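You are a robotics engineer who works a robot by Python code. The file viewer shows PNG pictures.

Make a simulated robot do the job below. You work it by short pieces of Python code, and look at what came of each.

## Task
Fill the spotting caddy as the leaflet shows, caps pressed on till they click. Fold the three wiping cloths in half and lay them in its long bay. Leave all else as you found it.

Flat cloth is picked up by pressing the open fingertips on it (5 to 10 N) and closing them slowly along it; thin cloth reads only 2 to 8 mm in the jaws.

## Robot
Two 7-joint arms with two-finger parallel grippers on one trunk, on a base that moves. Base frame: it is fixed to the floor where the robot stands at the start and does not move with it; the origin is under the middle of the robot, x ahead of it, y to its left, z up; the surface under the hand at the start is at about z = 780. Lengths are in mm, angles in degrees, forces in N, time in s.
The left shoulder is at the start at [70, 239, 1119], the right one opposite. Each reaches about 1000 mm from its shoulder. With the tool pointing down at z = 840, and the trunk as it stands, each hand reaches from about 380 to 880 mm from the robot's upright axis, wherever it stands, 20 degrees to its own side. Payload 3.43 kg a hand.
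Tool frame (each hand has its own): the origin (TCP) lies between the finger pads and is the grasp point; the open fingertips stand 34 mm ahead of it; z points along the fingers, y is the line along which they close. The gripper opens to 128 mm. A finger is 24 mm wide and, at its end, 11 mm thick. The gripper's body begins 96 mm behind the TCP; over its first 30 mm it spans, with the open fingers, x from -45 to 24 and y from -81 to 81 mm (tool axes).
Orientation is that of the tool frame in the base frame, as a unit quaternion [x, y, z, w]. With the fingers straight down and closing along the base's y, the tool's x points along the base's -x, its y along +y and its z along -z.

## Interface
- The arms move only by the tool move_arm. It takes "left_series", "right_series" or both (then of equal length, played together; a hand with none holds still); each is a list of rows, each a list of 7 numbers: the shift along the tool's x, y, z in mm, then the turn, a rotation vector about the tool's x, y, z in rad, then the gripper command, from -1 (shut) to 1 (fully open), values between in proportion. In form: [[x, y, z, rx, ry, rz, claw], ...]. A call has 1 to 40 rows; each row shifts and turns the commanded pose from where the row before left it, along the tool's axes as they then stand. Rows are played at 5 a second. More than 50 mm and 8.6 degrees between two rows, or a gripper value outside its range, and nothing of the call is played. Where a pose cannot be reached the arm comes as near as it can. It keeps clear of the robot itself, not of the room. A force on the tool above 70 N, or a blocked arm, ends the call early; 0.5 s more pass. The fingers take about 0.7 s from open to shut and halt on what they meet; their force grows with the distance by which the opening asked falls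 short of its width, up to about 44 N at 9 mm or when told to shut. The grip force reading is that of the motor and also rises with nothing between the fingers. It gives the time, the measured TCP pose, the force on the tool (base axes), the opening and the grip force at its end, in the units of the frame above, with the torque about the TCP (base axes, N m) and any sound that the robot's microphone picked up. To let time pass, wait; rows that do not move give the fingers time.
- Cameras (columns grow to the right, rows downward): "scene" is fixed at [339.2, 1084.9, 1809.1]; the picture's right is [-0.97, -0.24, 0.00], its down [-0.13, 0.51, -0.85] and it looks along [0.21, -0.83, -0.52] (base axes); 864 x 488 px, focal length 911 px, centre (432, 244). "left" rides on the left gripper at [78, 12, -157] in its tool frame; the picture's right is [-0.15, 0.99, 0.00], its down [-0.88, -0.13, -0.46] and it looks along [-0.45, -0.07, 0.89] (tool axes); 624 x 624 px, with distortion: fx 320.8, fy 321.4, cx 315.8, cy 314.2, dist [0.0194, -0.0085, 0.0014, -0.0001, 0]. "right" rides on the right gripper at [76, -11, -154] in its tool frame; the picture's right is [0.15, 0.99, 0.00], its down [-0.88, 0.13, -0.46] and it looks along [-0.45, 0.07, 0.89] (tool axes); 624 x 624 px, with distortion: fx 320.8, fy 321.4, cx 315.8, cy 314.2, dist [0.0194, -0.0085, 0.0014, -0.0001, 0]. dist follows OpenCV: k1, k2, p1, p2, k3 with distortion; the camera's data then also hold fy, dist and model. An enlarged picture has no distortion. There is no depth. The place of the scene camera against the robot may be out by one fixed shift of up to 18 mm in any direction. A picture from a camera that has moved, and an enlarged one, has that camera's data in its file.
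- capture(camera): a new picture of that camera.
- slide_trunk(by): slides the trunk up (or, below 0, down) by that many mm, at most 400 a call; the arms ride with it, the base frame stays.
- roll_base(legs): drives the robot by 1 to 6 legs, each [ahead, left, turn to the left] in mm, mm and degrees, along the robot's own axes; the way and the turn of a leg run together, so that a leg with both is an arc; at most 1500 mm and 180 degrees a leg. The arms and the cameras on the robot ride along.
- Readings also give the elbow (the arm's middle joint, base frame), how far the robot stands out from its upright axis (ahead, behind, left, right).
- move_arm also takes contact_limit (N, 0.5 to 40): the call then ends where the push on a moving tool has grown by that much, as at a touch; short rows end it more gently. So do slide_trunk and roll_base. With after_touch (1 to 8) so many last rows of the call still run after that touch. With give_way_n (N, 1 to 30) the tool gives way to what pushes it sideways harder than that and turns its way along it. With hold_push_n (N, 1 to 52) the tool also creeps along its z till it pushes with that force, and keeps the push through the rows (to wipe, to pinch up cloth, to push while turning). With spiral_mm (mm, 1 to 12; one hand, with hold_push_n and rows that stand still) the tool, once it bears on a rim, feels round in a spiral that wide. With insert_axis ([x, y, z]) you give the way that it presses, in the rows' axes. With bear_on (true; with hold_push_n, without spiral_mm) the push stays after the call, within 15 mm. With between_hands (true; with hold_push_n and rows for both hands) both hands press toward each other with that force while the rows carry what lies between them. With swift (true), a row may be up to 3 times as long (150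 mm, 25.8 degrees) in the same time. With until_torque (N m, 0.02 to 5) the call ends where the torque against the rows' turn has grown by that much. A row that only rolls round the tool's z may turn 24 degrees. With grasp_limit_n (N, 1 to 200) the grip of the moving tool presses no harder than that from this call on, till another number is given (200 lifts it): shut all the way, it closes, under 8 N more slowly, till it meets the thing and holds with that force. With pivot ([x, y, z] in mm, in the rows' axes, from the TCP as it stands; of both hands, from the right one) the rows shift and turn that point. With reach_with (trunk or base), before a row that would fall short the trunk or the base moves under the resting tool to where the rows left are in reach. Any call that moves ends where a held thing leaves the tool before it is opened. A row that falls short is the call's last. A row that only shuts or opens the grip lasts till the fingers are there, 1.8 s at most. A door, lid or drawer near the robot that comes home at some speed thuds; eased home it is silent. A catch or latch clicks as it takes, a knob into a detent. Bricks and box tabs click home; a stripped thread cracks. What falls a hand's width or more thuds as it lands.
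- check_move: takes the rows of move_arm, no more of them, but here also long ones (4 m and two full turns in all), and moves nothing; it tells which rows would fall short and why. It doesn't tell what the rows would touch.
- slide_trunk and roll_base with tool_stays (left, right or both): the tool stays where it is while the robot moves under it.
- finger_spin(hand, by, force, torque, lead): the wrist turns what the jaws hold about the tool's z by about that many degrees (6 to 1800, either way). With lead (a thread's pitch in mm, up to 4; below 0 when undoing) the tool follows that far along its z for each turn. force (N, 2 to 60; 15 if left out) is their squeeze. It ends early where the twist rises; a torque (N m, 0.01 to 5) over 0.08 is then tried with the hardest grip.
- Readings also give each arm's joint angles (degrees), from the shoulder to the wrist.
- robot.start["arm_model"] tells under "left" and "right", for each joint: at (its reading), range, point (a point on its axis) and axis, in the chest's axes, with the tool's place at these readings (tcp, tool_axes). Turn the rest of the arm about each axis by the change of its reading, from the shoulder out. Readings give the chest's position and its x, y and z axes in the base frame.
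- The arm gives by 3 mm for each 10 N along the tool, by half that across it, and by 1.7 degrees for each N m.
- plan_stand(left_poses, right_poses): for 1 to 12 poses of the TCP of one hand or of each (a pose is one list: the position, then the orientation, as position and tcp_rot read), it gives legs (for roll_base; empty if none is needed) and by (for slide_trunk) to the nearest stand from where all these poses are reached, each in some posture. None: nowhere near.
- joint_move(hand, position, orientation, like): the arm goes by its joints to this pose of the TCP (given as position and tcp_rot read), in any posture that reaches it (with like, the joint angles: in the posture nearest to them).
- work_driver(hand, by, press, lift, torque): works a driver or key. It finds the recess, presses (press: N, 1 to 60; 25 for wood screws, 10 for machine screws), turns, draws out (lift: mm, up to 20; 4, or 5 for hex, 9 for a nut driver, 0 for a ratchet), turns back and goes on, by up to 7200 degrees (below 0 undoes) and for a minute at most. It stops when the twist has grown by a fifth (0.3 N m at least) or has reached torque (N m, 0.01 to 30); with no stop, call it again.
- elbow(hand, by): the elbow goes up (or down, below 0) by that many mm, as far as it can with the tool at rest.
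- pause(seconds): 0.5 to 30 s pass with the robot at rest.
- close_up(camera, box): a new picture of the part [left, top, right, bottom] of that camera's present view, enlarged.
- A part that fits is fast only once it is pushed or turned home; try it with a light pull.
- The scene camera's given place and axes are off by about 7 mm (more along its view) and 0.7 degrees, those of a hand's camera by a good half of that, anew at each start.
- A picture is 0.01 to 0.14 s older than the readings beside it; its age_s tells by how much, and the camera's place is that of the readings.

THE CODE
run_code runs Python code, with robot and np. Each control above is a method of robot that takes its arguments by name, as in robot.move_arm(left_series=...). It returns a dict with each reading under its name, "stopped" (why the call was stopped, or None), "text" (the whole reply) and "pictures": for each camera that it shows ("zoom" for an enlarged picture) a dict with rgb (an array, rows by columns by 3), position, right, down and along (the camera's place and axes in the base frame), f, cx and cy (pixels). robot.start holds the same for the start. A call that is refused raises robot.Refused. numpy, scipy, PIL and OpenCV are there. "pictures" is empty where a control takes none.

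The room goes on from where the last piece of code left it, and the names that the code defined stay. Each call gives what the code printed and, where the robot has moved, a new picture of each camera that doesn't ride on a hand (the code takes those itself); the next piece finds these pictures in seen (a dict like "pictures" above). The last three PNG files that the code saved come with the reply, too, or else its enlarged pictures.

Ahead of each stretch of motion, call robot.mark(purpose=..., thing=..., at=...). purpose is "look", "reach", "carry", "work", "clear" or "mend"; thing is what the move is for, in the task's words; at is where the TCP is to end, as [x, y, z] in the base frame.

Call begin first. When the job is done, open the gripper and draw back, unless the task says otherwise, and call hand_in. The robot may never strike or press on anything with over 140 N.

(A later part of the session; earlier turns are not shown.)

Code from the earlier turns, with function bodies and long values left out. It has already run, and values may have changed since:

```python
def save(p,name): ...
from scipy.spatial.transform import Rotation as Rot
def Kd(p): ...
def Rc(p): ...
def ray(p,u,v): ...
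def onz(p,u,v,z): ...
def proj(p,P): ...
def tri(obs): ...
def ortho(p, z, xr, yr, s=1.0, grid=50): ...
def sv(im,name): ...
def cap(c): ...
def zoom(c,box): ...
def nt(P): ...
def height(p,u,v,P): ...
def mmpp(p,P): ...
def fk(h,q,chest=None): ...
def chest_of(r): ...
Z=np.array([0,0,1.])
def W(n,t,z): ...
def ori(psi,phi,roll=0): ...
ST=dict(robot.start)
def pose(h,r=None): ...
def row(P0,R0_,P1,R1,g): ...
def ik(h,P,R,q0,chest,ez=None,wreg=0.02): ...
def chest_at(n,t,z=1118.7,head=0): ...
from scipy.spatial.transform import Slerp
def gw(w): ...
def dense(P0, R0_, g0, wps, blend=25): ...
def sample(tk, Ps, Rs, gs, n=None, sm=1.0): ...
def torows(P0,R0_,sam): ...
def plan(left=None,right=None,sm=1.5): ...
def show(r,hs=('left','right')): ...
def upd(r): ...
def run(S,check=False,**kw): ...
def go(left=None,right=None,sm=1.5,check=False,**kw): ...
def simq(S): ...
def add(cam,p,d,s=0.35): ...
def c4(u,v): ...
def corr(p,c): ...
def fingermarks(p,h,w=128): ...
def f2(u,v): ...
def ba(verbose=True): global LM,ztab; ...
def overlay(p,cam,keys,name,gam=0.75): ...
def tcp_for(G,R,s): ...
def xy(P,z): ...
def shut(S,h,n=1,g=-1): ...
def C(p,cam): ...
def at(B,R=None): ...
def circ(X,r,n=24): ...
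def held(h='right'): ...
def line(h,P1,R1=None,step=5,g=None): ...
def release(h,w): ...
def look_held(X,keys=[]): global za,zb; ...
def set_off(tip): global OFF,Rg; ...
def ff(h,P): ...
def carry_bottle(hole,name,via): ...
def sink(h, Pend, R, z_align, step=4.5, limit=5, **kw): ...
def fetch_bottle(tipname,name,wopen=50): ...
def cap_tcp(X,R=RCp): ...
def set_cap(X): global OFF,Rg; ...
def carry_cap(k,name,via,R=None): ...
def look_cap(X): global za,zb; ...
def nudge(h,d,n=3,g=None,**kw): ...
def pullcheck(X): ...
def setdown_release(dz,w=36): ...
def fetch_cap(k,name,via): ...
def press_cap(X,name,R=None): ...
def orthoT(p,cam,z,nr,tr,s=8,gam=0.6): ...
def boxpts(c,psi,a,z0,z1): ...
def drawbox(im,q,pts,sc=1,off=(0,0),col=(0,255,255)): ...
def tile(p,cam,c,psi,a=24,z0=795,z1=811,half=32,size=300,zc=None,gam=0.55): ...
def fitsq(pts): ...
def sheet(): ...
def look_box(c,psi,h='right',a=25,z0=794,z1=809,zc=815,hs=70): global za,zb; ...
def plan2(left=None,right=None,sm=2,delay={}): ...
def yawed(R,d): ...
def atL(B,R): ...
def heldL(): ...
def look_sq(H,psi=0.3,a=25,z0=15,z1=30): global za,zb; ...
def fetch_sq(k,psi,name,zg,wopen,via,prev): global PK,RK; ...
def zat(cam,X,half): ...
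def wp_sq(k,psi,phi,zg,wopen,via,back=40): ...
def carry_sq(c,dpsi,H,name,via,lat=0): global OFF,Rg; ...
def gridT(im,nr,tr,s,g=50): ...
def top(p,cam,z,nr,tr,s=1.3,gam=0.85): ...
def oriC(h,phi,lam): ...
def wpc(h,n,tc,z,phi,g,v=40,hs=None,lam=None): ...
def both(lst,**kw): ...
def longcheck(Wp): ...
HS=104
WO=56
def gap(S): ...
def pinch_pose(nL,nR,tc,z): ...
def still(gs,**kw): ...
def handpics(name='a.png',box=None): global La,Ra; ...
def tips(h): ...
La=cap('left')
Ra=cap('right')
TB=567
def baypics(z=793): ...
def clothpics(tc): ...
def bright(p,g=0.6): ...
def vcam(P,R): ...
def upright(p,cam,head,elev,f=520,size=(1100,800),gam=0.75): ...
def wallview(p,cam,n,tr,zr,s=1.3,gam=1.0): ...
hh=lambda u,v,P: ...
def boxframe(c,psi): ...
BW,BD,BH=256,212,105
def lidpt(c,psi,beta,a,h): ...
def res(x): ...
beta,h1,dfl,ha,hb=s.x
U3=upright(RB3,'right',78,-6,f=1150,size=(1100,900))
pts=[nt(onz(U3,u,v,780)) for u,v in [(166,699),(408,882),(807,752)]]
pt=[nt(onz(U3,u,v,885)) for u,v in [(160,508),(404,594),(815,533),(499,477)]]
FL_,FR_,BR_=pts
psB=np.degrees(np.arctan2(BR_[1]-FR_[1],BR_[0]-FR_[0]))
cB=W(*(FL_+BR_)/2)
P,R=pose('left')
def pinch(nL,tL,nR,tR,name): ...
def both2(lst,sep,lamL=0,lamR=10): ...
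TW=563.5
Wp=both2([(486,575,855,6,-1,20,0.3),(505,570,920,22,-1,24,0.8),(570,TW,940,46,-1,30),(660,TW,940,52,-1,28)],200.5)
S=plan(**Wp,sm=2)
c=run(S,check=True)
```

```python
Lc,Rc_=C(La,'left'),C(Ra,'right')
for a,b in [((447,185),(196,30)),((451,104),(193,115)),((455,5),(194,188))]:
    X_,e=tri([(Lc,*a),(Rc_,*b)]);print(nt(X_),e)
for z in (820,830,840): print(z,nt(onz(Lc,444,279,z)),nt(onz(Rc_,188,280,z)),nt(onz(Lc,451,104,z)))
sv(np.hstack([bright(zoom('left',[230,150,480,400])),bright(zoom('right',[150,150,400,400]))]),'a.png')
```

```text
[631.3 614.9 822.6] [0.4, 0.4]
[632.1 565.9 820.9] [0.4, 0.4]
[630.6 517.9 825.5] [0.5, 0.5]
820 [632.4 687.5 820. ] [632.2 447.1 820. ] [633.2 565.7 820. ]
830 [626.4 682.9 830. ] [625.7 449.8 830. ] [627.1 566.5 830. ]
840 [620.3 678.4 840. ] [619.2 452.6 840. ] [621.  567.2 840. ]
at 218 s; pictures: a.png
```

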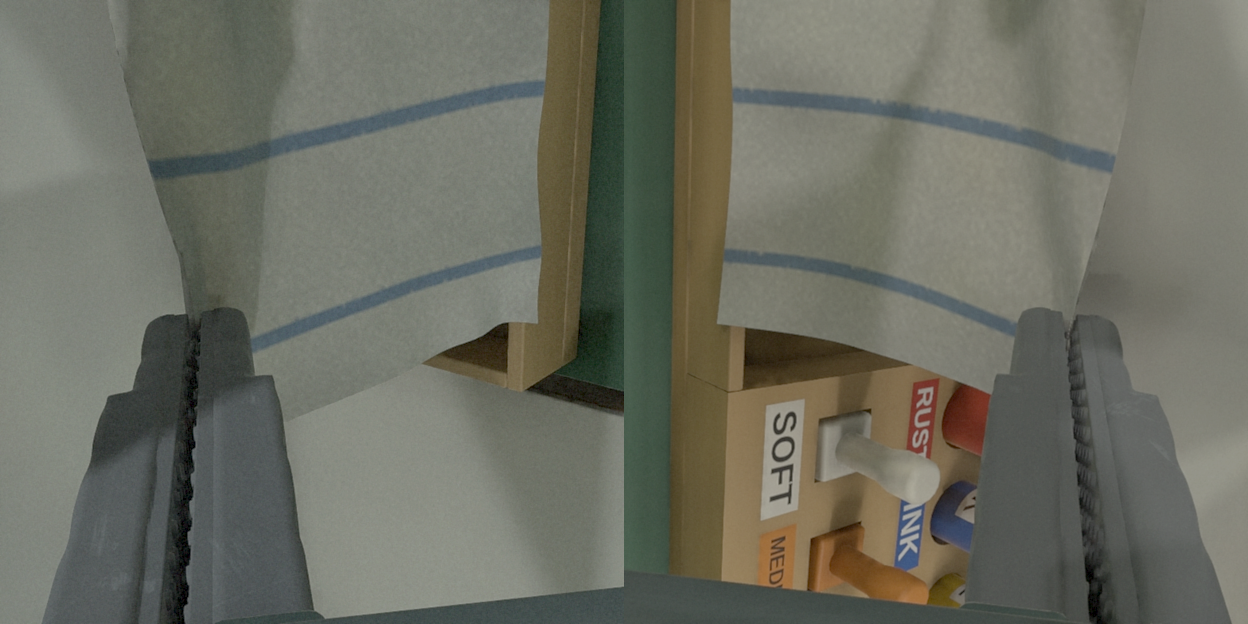

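```python
TW=564
r=go(**both2([(700,TW,938,52,-1,26),(785,TW,918,55,-1,22)],200.5),sm=2);print(tips('left'),tips('right'))
handpics('a.png')
zz=zoom('scene',[165,380,329,488]);sv(bright(zz),'b.png')
```

```text
t 220.4 stopped None
left ntz [757.6 664.4 937.5] F [ 1.9 -0.9  0.7] w 2.2 gf 32.9 q [  72.   59.  -73.  109. -142.   60.  -32.] elb [ 312.  891. 1053.]
right ntz [757.4 458.1 937. ] F [-1.2  2.9  1.5] w 2.2 gf 43.7 q [  93.    0. -101.   86. -143.   70.    6.] elb [ 499.   89. 1134.]
{"left joints allow a turn about the tool's z of": [180.0, -260.0], "right joints allow a turn about the tool's z of": [190.0, -210.0]}
[785.4 664.5 917.9] [784.7 463.9 917.6]
at 221 s; pictures: scene, a.png, b.png
```

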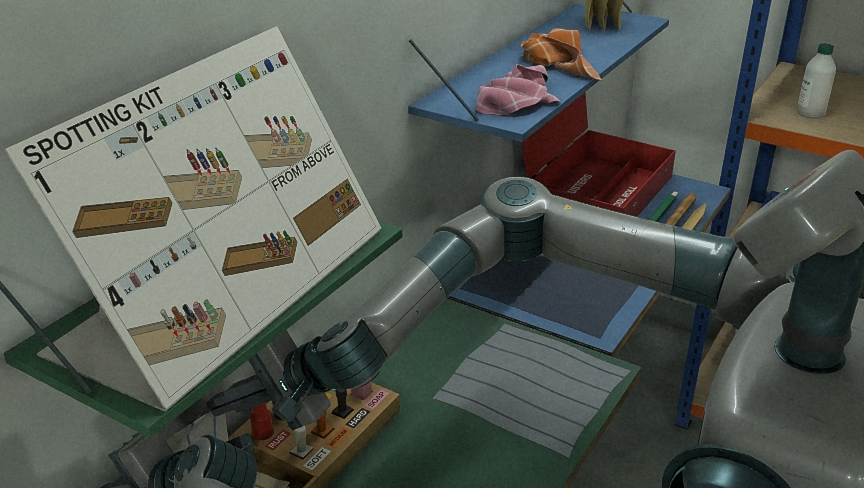

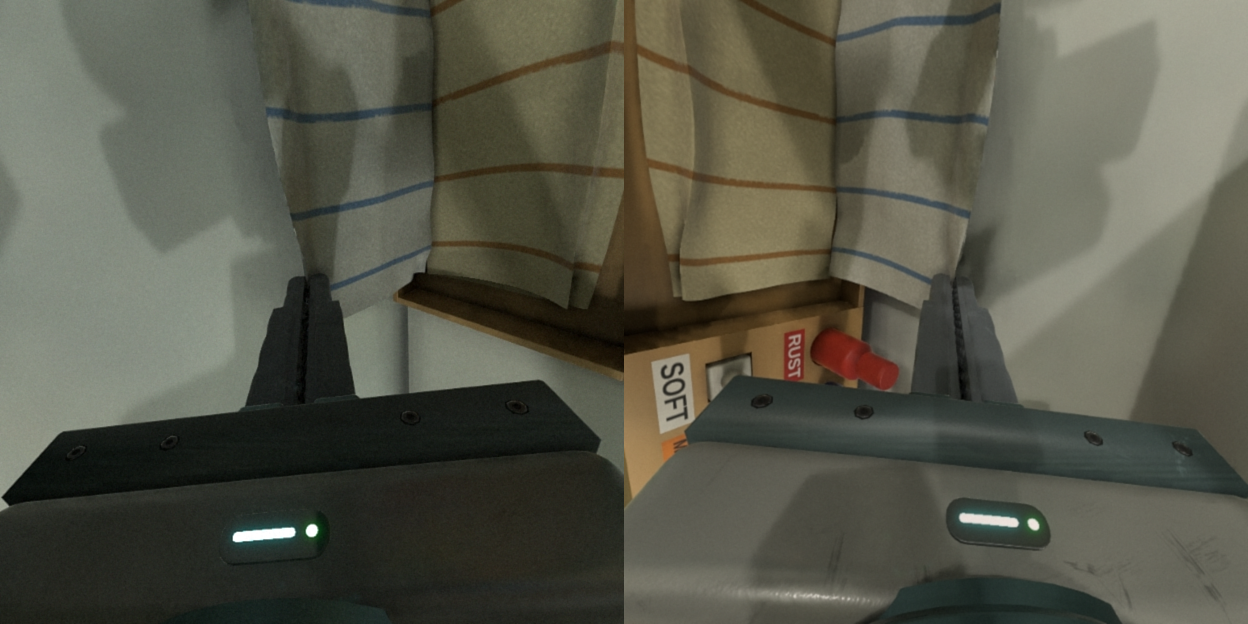

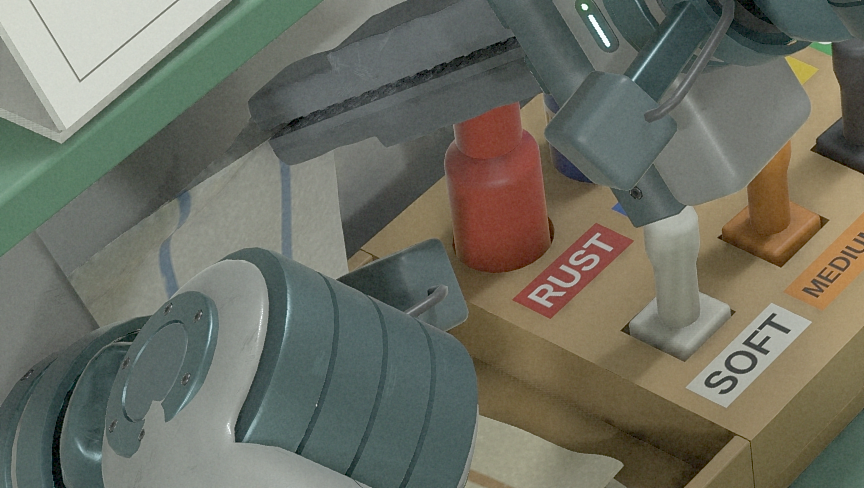

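```python
Lc,Rc_=C(La,'left'),C(Ra,'right')
for a,b in [((434,182),(212,38)),((432,105),(212,120)),((430,13),(213,188))]:
    X_,e=tri([(Lc,*a),(Rc_,*b)]);print(nt(X_),e)
for z in (800,806,812): print(z,nt(onz(Lc,427,273,z)),nt(onz(Rc_,206,277,z)),nt(onz(Lc,432,105,z)))
sv(np.hstack([top(La,'left',795,(620,830),(540,740),2.5,0.65),top(Ra,'right',795,(620,830),(400,600),2.5,0.65)]),'c.png')
sv(np.hstack([bright(zoom('left',[400,130,624,354])),bright(zoom('right',[0,130,240,354]))]),'a.png')
```

```text
[772.8 614.5 806.8] [0.5, 0.5]
[776.7 566.6 805.8] [0.7, 0.7]
[775.4 520.3 811.5] [0.5, 0.5]
800 [783.1 688.9 800. ] [781.2 448.5 800. ] [781.8 566.1 800. ]
806 [778.5 686.1 806. ] [776.4 450.2 806. ] [777.3 566.5 806. ]
812 [774.  683.2 812. ] [771.6 451.9 812. ] [772.8 567.  812. ]
at 221 s; pictures: c.png, a.png
```

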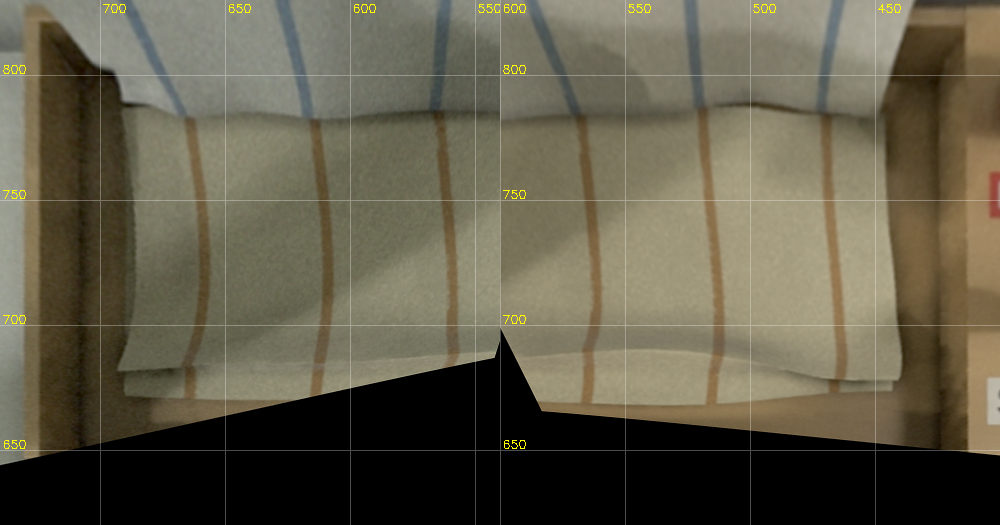

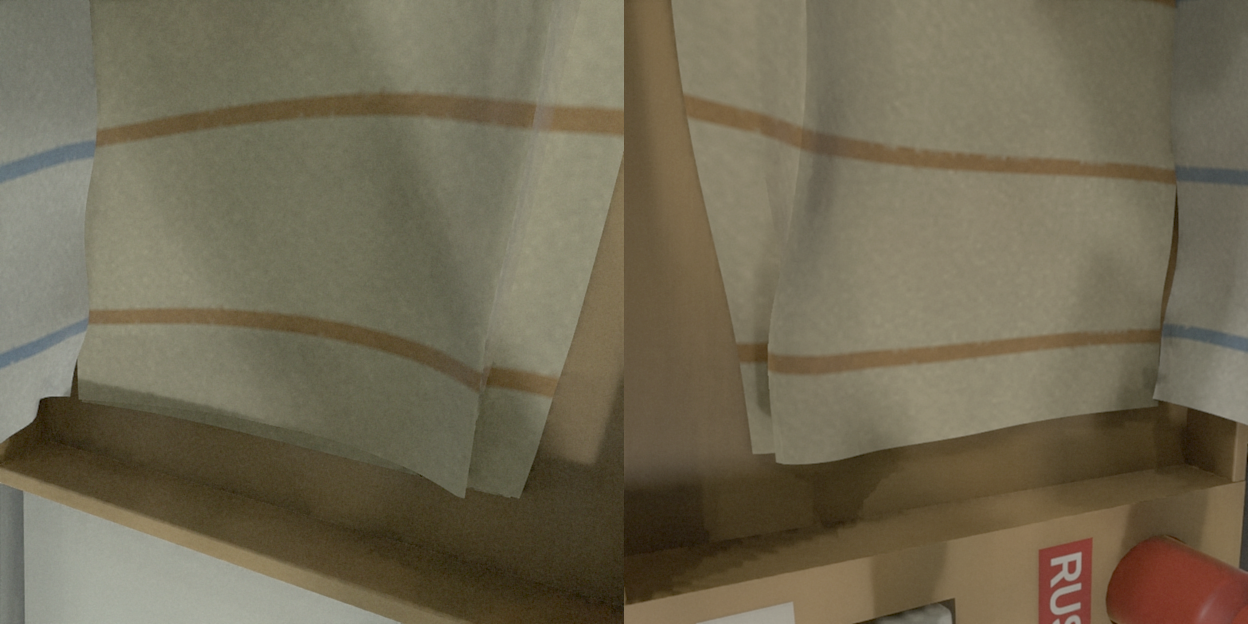

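```python
lay=[(792,TW,908,55,-1,12),(784,TW,898,54,-1,12),(733,TW,853,48,-1,18),(681,TW,822,40,-1,15)]
S=plan(**both2(lay,200.5),sm=1.3);c=run(S,check=True)
if 'every row' in c['text']:
    r=run(S);print(tips('left'),tips('right'));baypics(799)
```

```text
11 rows: every row is in reach
t 223.6 stopped None
left ntz [659.3 664.6 847.5] F [ 2.2 -0.   0.9] w 2.2 gf 32.5 q [  68.   65.  -77.  118. -136.   66.  -29.] elb [ 275.  912. 1046.]
right ntz [660.3 457.9 846.9] F [-0.5  2.3  0.8] w 2.2 gf 44.2 q [  88.    1. -101.   95. -136.   74.   11.] elb [ 498.   83. 1094.]
{"left joints allow a turn about the tool's z of": [170.0, -260.0], "right joints allow a turn about the tool's z of": [190.0, -180.0]}
[681.2 664.5 821.5] [681.9 463.9 821.3]
at 224 s; pictures: scene, a.png, b.png, c.png
```

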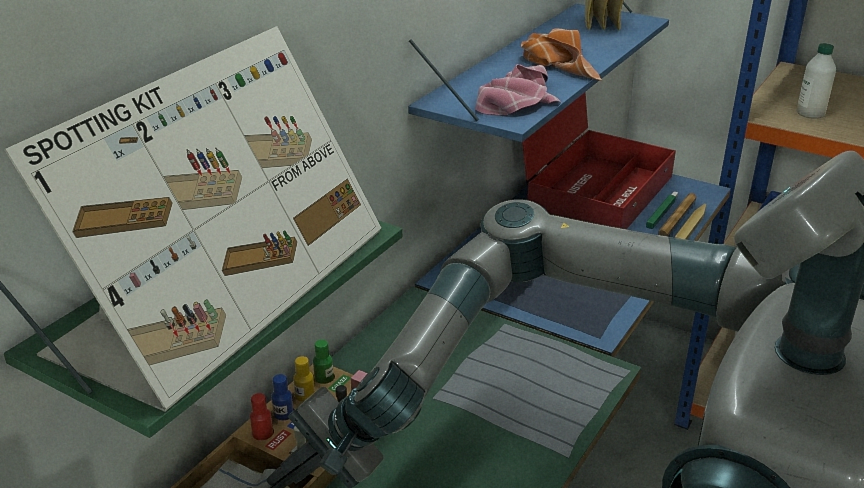

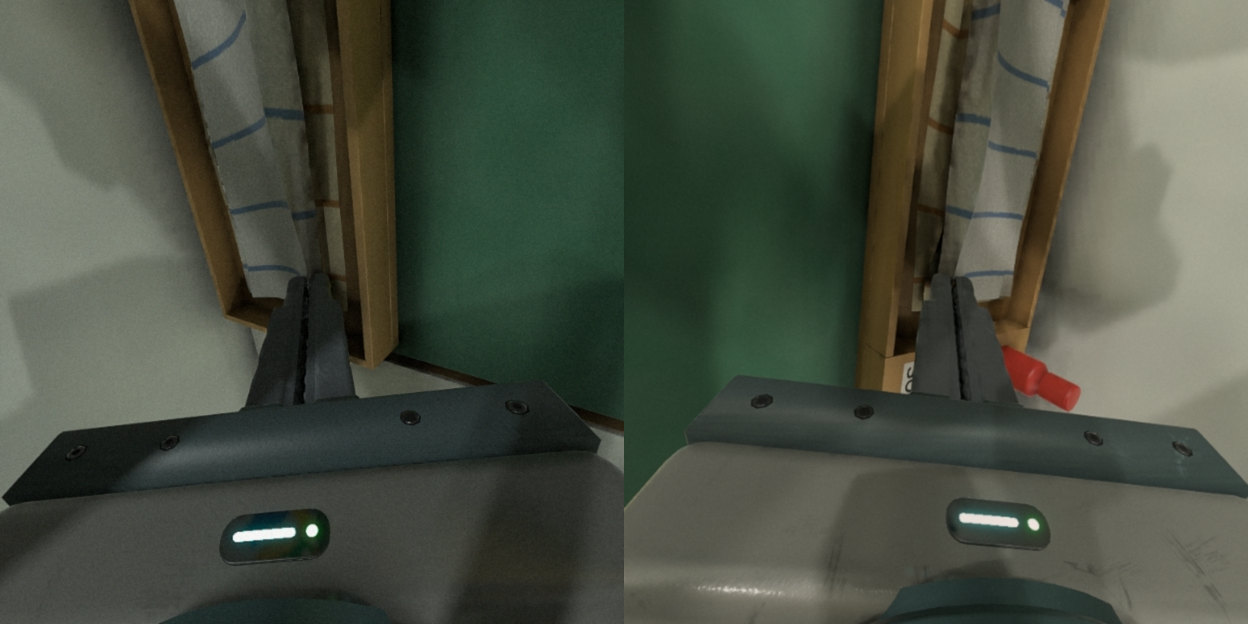

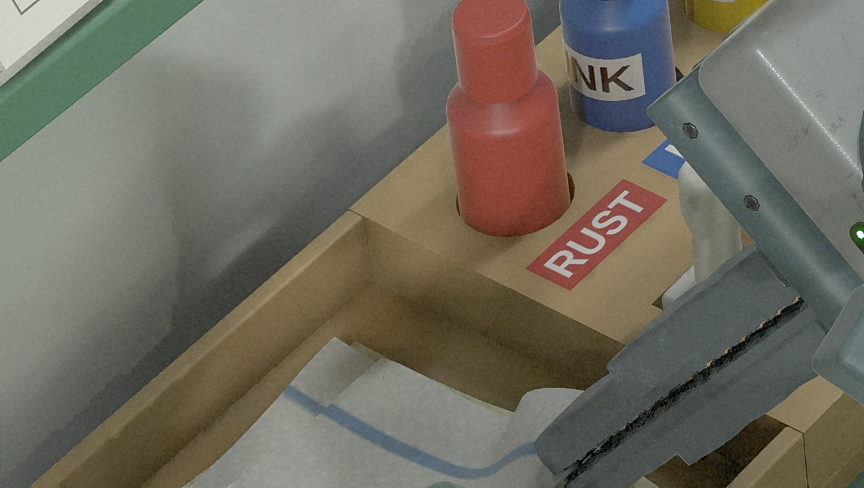

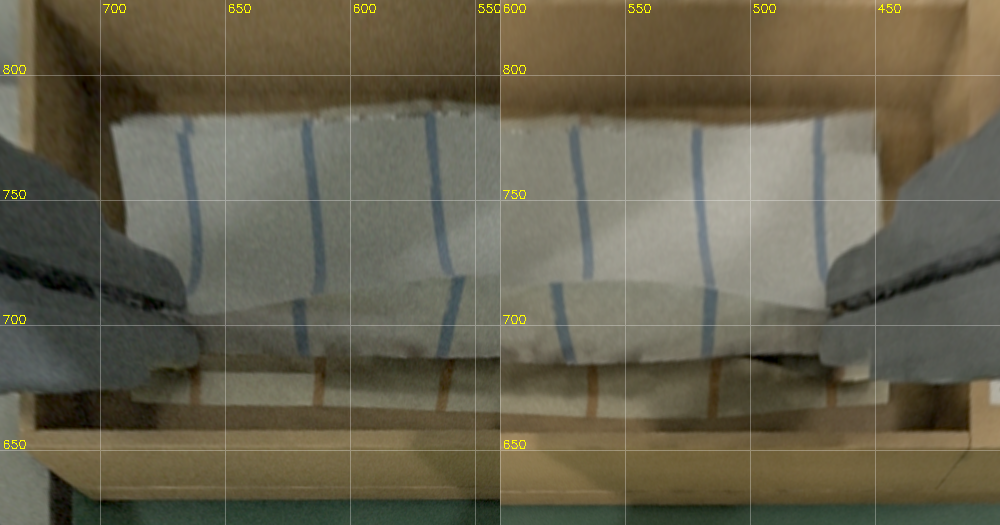

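```python
robot.mark(purpose='clear',thing='white wiping cloth',at=list(wpc('right',625,TW,890,40,0)[0]))
go(**both2([(678,TW,820,42,-1,6)],200.5),sm=1)
still([gw(15)])
r=go(**both2([(655,TW,845,42,gw(16),14),(620,TW,890,38,gw(30),25)],200.5),sm=1.5)
baypics(799)
```

```text
t 224.3 stopped None
left ntz [655.5 664.1 845.4] F [ 2.4 -0.5  1.4] w 2.2 gf 32.1 q [  67.   65.  -77.  120. -139.   65.  -27.] elb [ 270.  914. 1043.]
right ntz [655.7 457.5 845.7] F [-0.2  2.7  1. ] w 2.2 gf 43.7 q [  88.    1. -102.   97. -138.   75.   13.] elb [ 499.   82. 1091.]
{"left joints allow a turn about the tool's z of": [170.0, -260.0], "right joints allow a turn about the tool's z of": [190.0, -170.0]}
t 224.9 stopped None
left ntz [655.2 663.3 844.9] F [2.3 0.2 1.2] w 15.1 gf 0.3 q [  67.   65.  -77.  120. -139.   65.  -27.] elb [ 271.  915. 1043.]
right ntz [655.9 457.8 845.3] F [-0.4  1.9  1.3] w 15.1 gf 0.1 q [  87.    1. -102.   97. -138.   75.   13.] elb [ 498.   83. 1091.]
{'left_mean force': [2.16, -0.86, 1.41], 'right_mean force': [0.39, 2.09, 1.05], "left joints allow a turn about the tool's z of": [170.0, -260.0], "right joints allow a turn about the tool's z of": [190.0, -170.0]}
t 227.0 stopped None
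left ntz [598.9 664.6 917.3] F [1.9 0.2 1.2] w 31.1 gf 0.0 q [  75.   70.  -74.  129. -126.   75.  -28.] elb [ 245.  932. 1079.]
right ntz [599.  458.  916.8] F [-0.6  1.9  1.2] w 28.3 gf 0.0 q [  94.    1.  -96.  105. -127.   83.   15.] elb [ 498.   83. 1143.]
{"left joints allow a turn about the tool's z of": [150.0, -240.0], "right joints allow a turn about the tool's z of": [190.0, -210.0]}
at 227 s; pictures: scene, a.png, b.png, c.png
```

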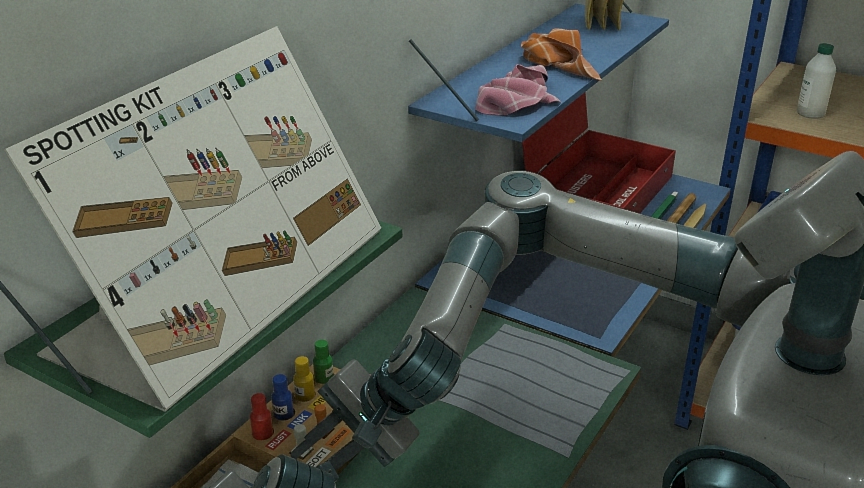

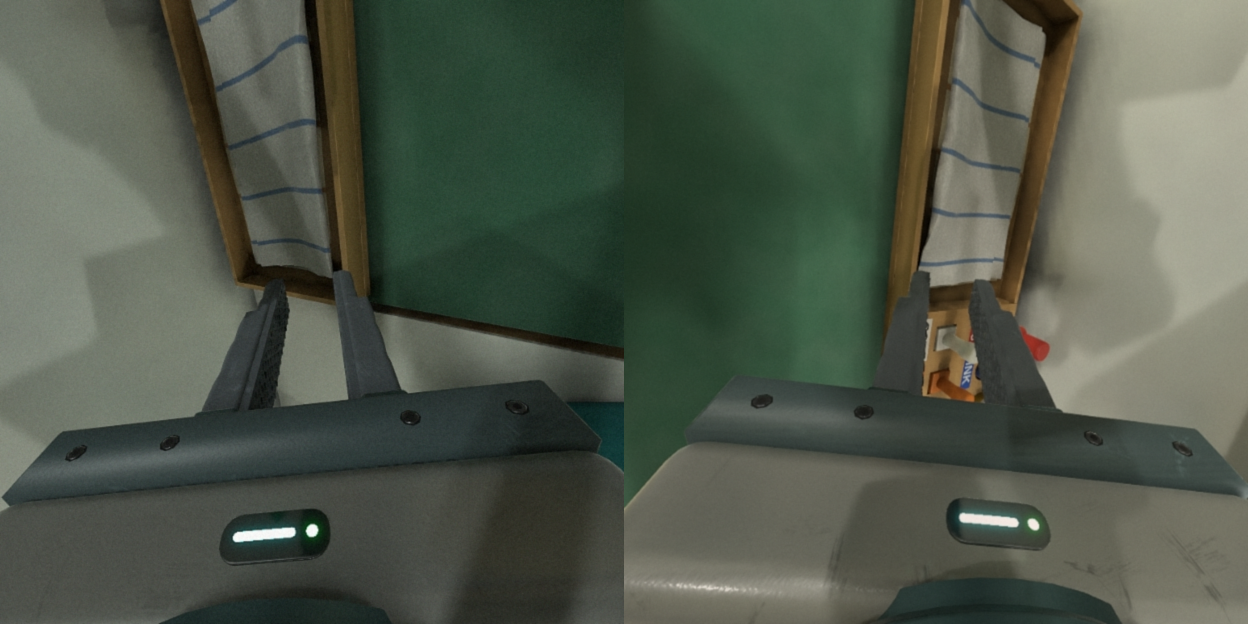

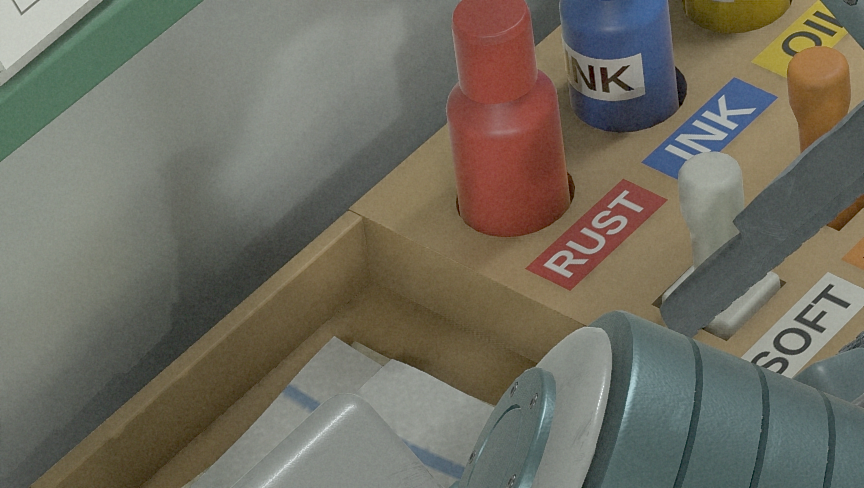

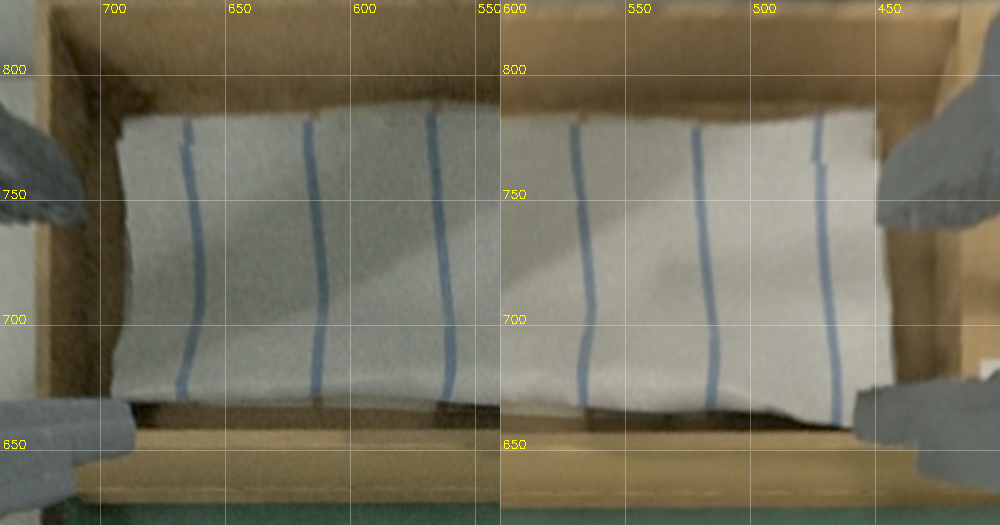

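```python
Wp=both2([(540,470,885,24,gw(45),40,0.5),(490,110,860,4,gw(WO),42,0),(483,28,815,0,gw(WO),28,0)],208)
robot.mark(purpose='reach',thing='grey wiping cloth',at=list(Wp['right'][-1][0]))
S=plan(**Wp,sm=2);print(gap(S).min());c=run(S,check=True)
def lidpts(c,psi):
    pts=[]
    for h in np.arange(0,h1+93,20):
        a=128+(dfl*min(1,h/hb) if h<ha else dfl*max(0,(h1-h)/(h1-ha)))
        pts+=[lidpt(c,psi,beta,x,h) for x in np.linspace(-a,a,19)]
    o,f,l=boxframe(c,psi)
    for u in np.linspace(-1,1,11): pts+=[o+Z*BH+f*BD/2*u+s*l*128 for s in(-1,1)]+[o+Z*BH-f*BD/2+l*128*u]
    return np.array(pts)
def armclear(h,sam,pts,q=None,chest=None,lidonly=False):
    q=np.array(ST[h+'_joint angles']) if q is None else q; out=[]
    for P,R,g in sam:
        q,e,J=ik(h,P,R,q,chest or chest_of(ST))
        sp=[(J[1]+(J[3]-J[1])*u,62) for u in np.linspace(.3,1,6)]+[(J[3]+(J[5]-J[3])*u,66 if u==0 else 50) for u in np.linspace(0,1,8)]+[(P+R@np.array(v),r_) for v,r_ in [((0,0,-170),45),((-50,0,-170),25),((84,0,-165),22),((-10,50,-115),38),((-10,-50,-115),38)]]
        out.append(min(np.linalg.norm(pts-c_,axis=1).min()-r_ for c_,r_ in sp))
    return np.round(out),q
print(armclear('left',S['left'],lidpts(cB,psB))[0])
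if 'every row' in c['text']:
    run(S);clothpics(28)
```

```text
25.0
17 rows: every row is in reach
[ 60.  83. 115. 127. 126. 114. 102.  96.  95.  98. 111. 134. 158. 179. 199. 215. 221.]
t 231.6 stopped None
left ntz [483.3 134.3 845.9] F [0.4 0.6 0.4] w 56.2 gf 0.1 q [  80.   -2.  -84.   97. -100.   93.    8.] elb [ 493.  491. 1044.]
right ntz [482.9 -79.2 847.3] F [ 0.2 -0.  -0.1] w 55.3 gf 0.1 q [ 89.  71. -94. 121. -90.  82. -40.] elb [ 237. -335. 1112.]
{"left joints allow a turn about the tool's z of": [180.0, -170.0], "right joints allow a turn about the tool's z of": [210.0, -130.0]}
at 232 s; pictures: scene, a.png, b.png
```

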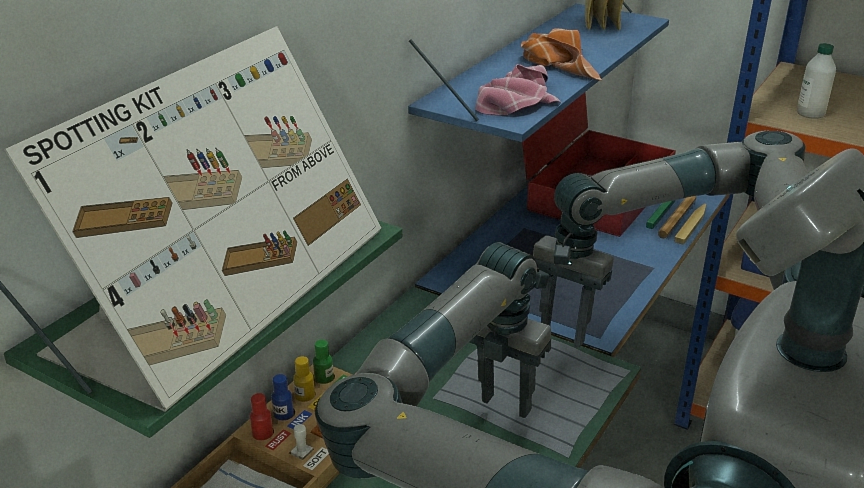

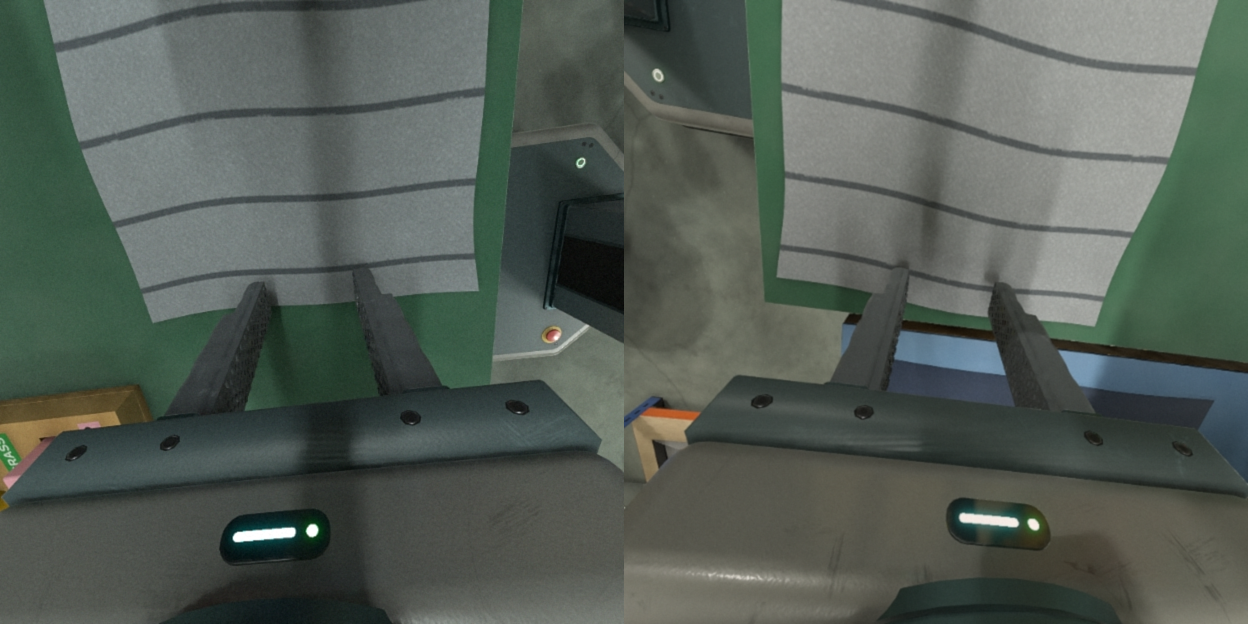

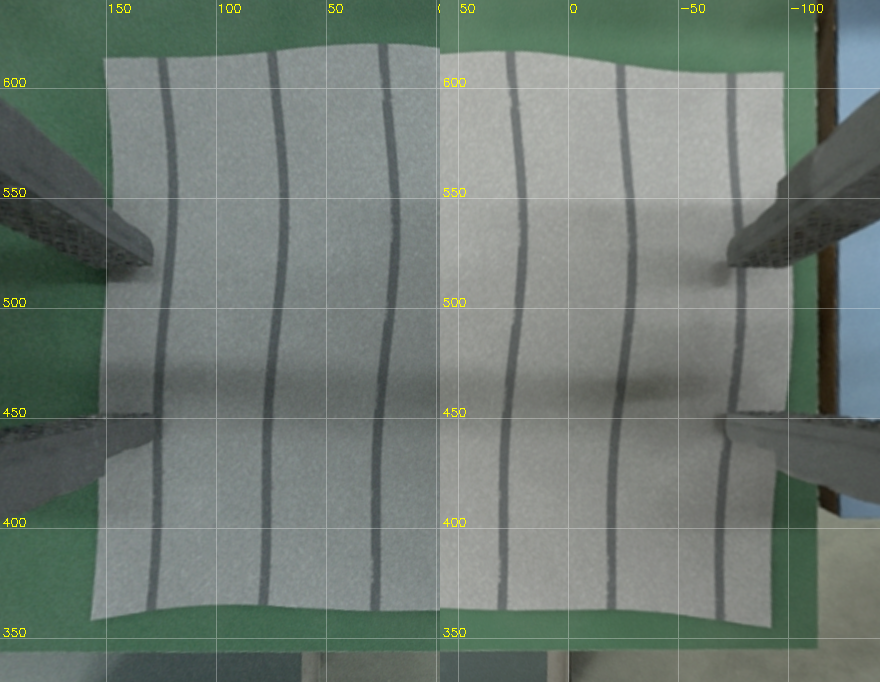

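```python
def pinch(nL,tL,nR,tR,name):
    go(left=[wpc('left',nL,tL-HS,785,0,gw(WO),18)],right=[wpc('right',nR,tR+HS,785,0,gw(WO),18)],sm=1.5)
    robot.mark(purpose='work',thing=name,at=list(pose('right')[0]-3*Z))
    r=still([gw(WO)]*4+[gw(w) for w in (49,42,35,28,21,14,7,0,0)],hold_push_n=8,grasp_limit_n=200)
    print(tips('left'),tips('right'))
pinch(487,124,482.5,-78,'grey wiping cloth')
clothpics(26)
```

```text
t 232.7 stopped None
left ntz [487.1 127.3 819.1] F [0.3 0.6 0.1] w 56.2 gf 0.1 q [  78.   -2.  -86.   95. -102.   91.    6.] elb [ 490.  487. 1029.]
right ntz [482.6 -80.3 819. ] F [ 0.5 -0.  -0.2] w 55.3 gf 0.0 q [ 86.  71. -95. 120. -93.  79. -40.] elb [ 241. -333. 1102.]
{"left joints allow a turn about the tool's z of": [180.0, -170.0], "right joints allow a turn about the tool's z of": [210.0, -130.0]}
t 235.8 stopped stopped in row 11 (left hand): the held thing left the tool; the commanded pose is now the measured one
left ntz [486.8 126.1 817.6] F [-0.1  0.3  0.6] w 7.4 gf 0.4 q [  78.   -3.  -86.   95. -103.   91.    6.] elb [ 490.  485. 1029.]
right ntz [483.  -79.7 816.9] F [ 0.2 -0.4  0.2] w 6.8 gf 0.3 q [ 86.  71. -95. 120. -93.  79. -40.] elb [ 239. -333. 1100.]
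{'left_mean force': [1.0, 0.32, 7.11], 'right_mean force': [-0.08, -0.66, 7.22], "left joints allow a turn about the tool's z of": [180.0, -170.0], "right joints allow a turn about the tool's z of": [210.0, -130.0], 'stopped in row 11 (left hand)': 'the held thing left the tool; the commanded pose is now the measured one'}
[486.9 123.4 783.7] [483.1 -76.5 783. ]
at 236 s; pictures: scene, a.png, b.png
```

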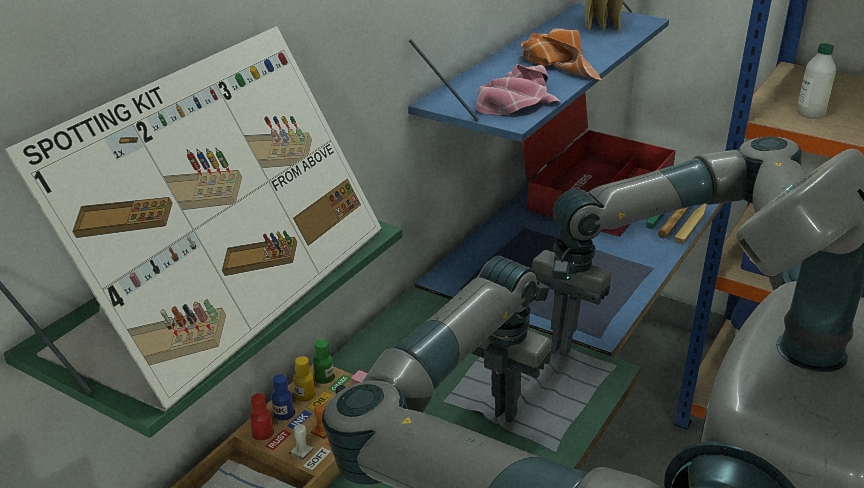

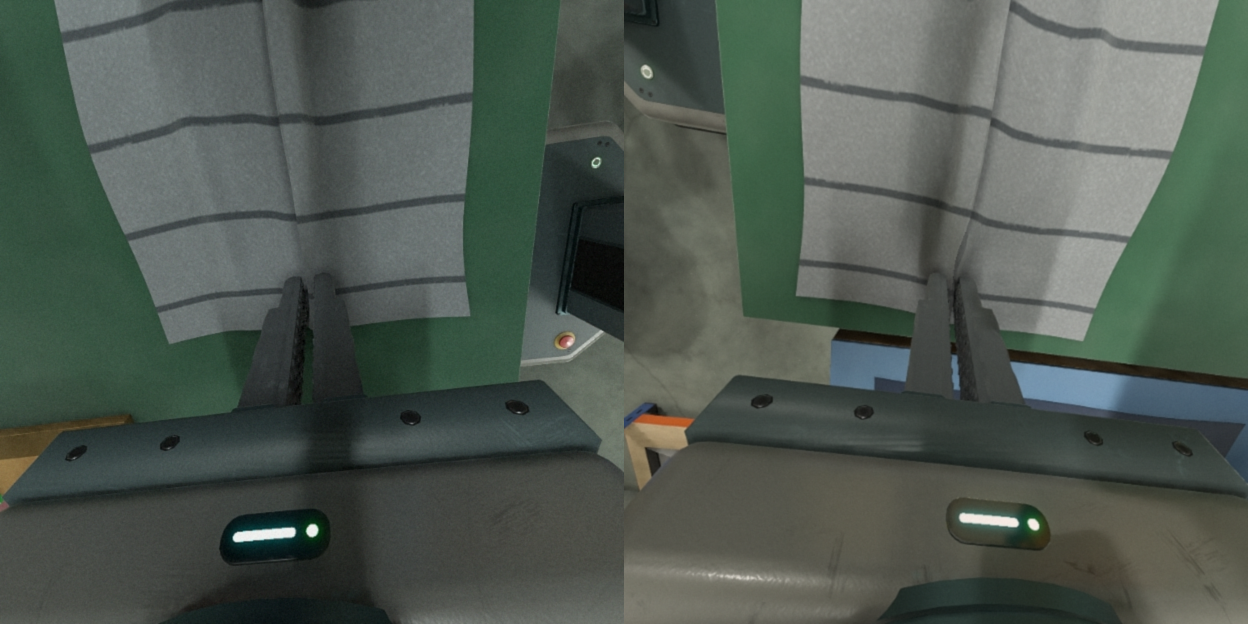

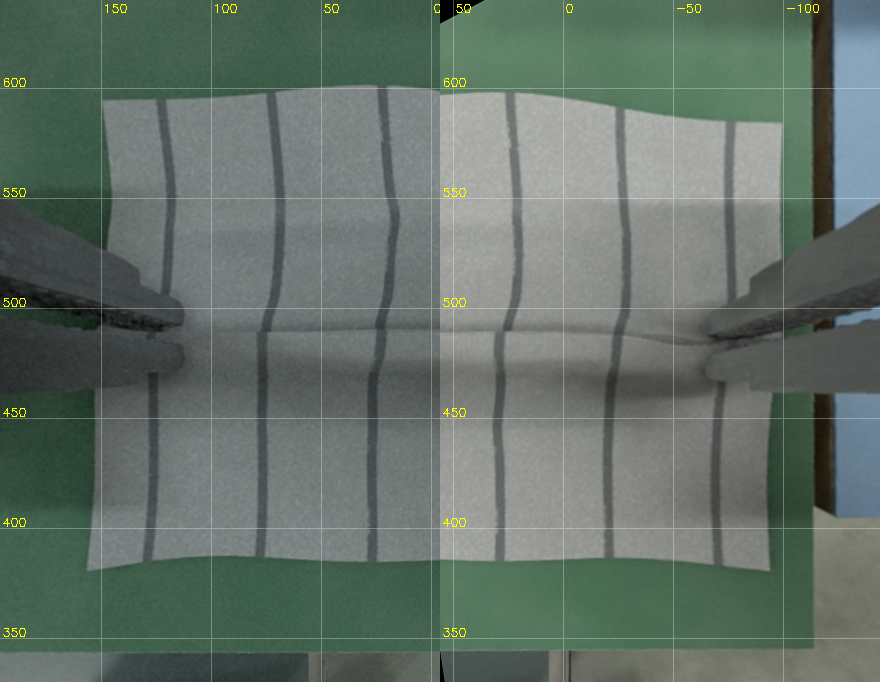

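```python
sv(np.hstack([bright(zoom('left',[250,220,370,340]),0.8),bright(zoom('right',[270,220,390,340]),0.8)]),'a.png')
zz=zat('scene',W(487,130,800),40);sv(bright(zz,0.7),'b.png')
```

```text
at 236 s; pictures: a.png, b.png
```

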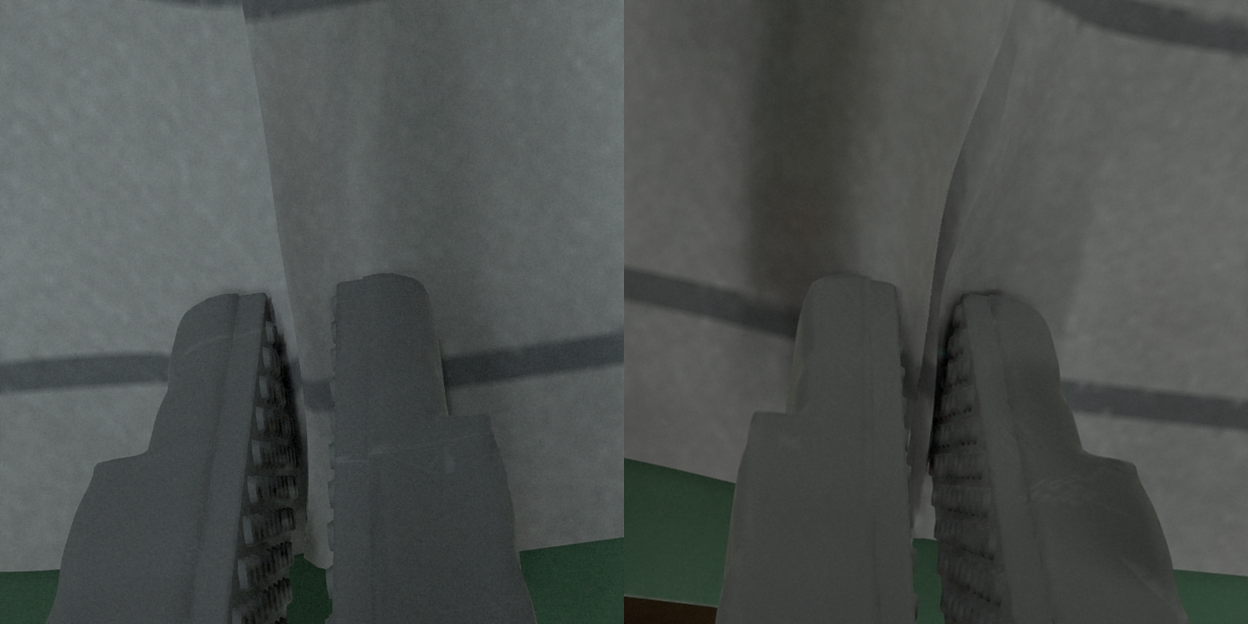

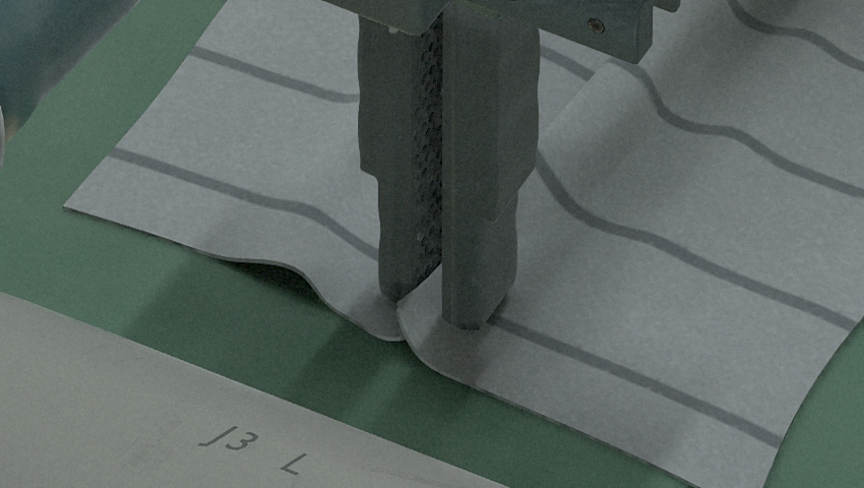

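```python
r=still([gw(7),gw(7),-1,-1],hold_push_n=7)
print(tips('left'),tips('right'))
clothpics(26)
zz=zat('scene',W(487,130,800),40);sv(bright(zz,0.7),'c.png')
```

```text
t 237.0 stopped None
left ntz [486.8 126.1 817.3] F [-0.5  0.5  7.4] w 2.3 gf 34.0 q [  78.   -3.  -86.   94. -103.   91.    6.] elb [ 490.  484. 1029.]
right ntz [483.3 -79.5 816.3] F [-1.1 -0.6  8. ] w 3.1 gf 40.4 q [ 85.  71. -95. 120. -93.  79. -41.] elb [ 241. -333. 1100.]
{'left_mean force': [-0.05, 0.37, 6.39], 'right_mean force': [-0.77, -0.4, 5.91], "left joints allow a turn about the tool's z of": [180.0, -170.0], "right joints allow a turn about the tool's z of": [210.0, -130.0]}
[487.  123.3 783.4] [483.3 -76.5 782.4]
at 237 s; pictures: scene, a.png, b.png, c.png
```

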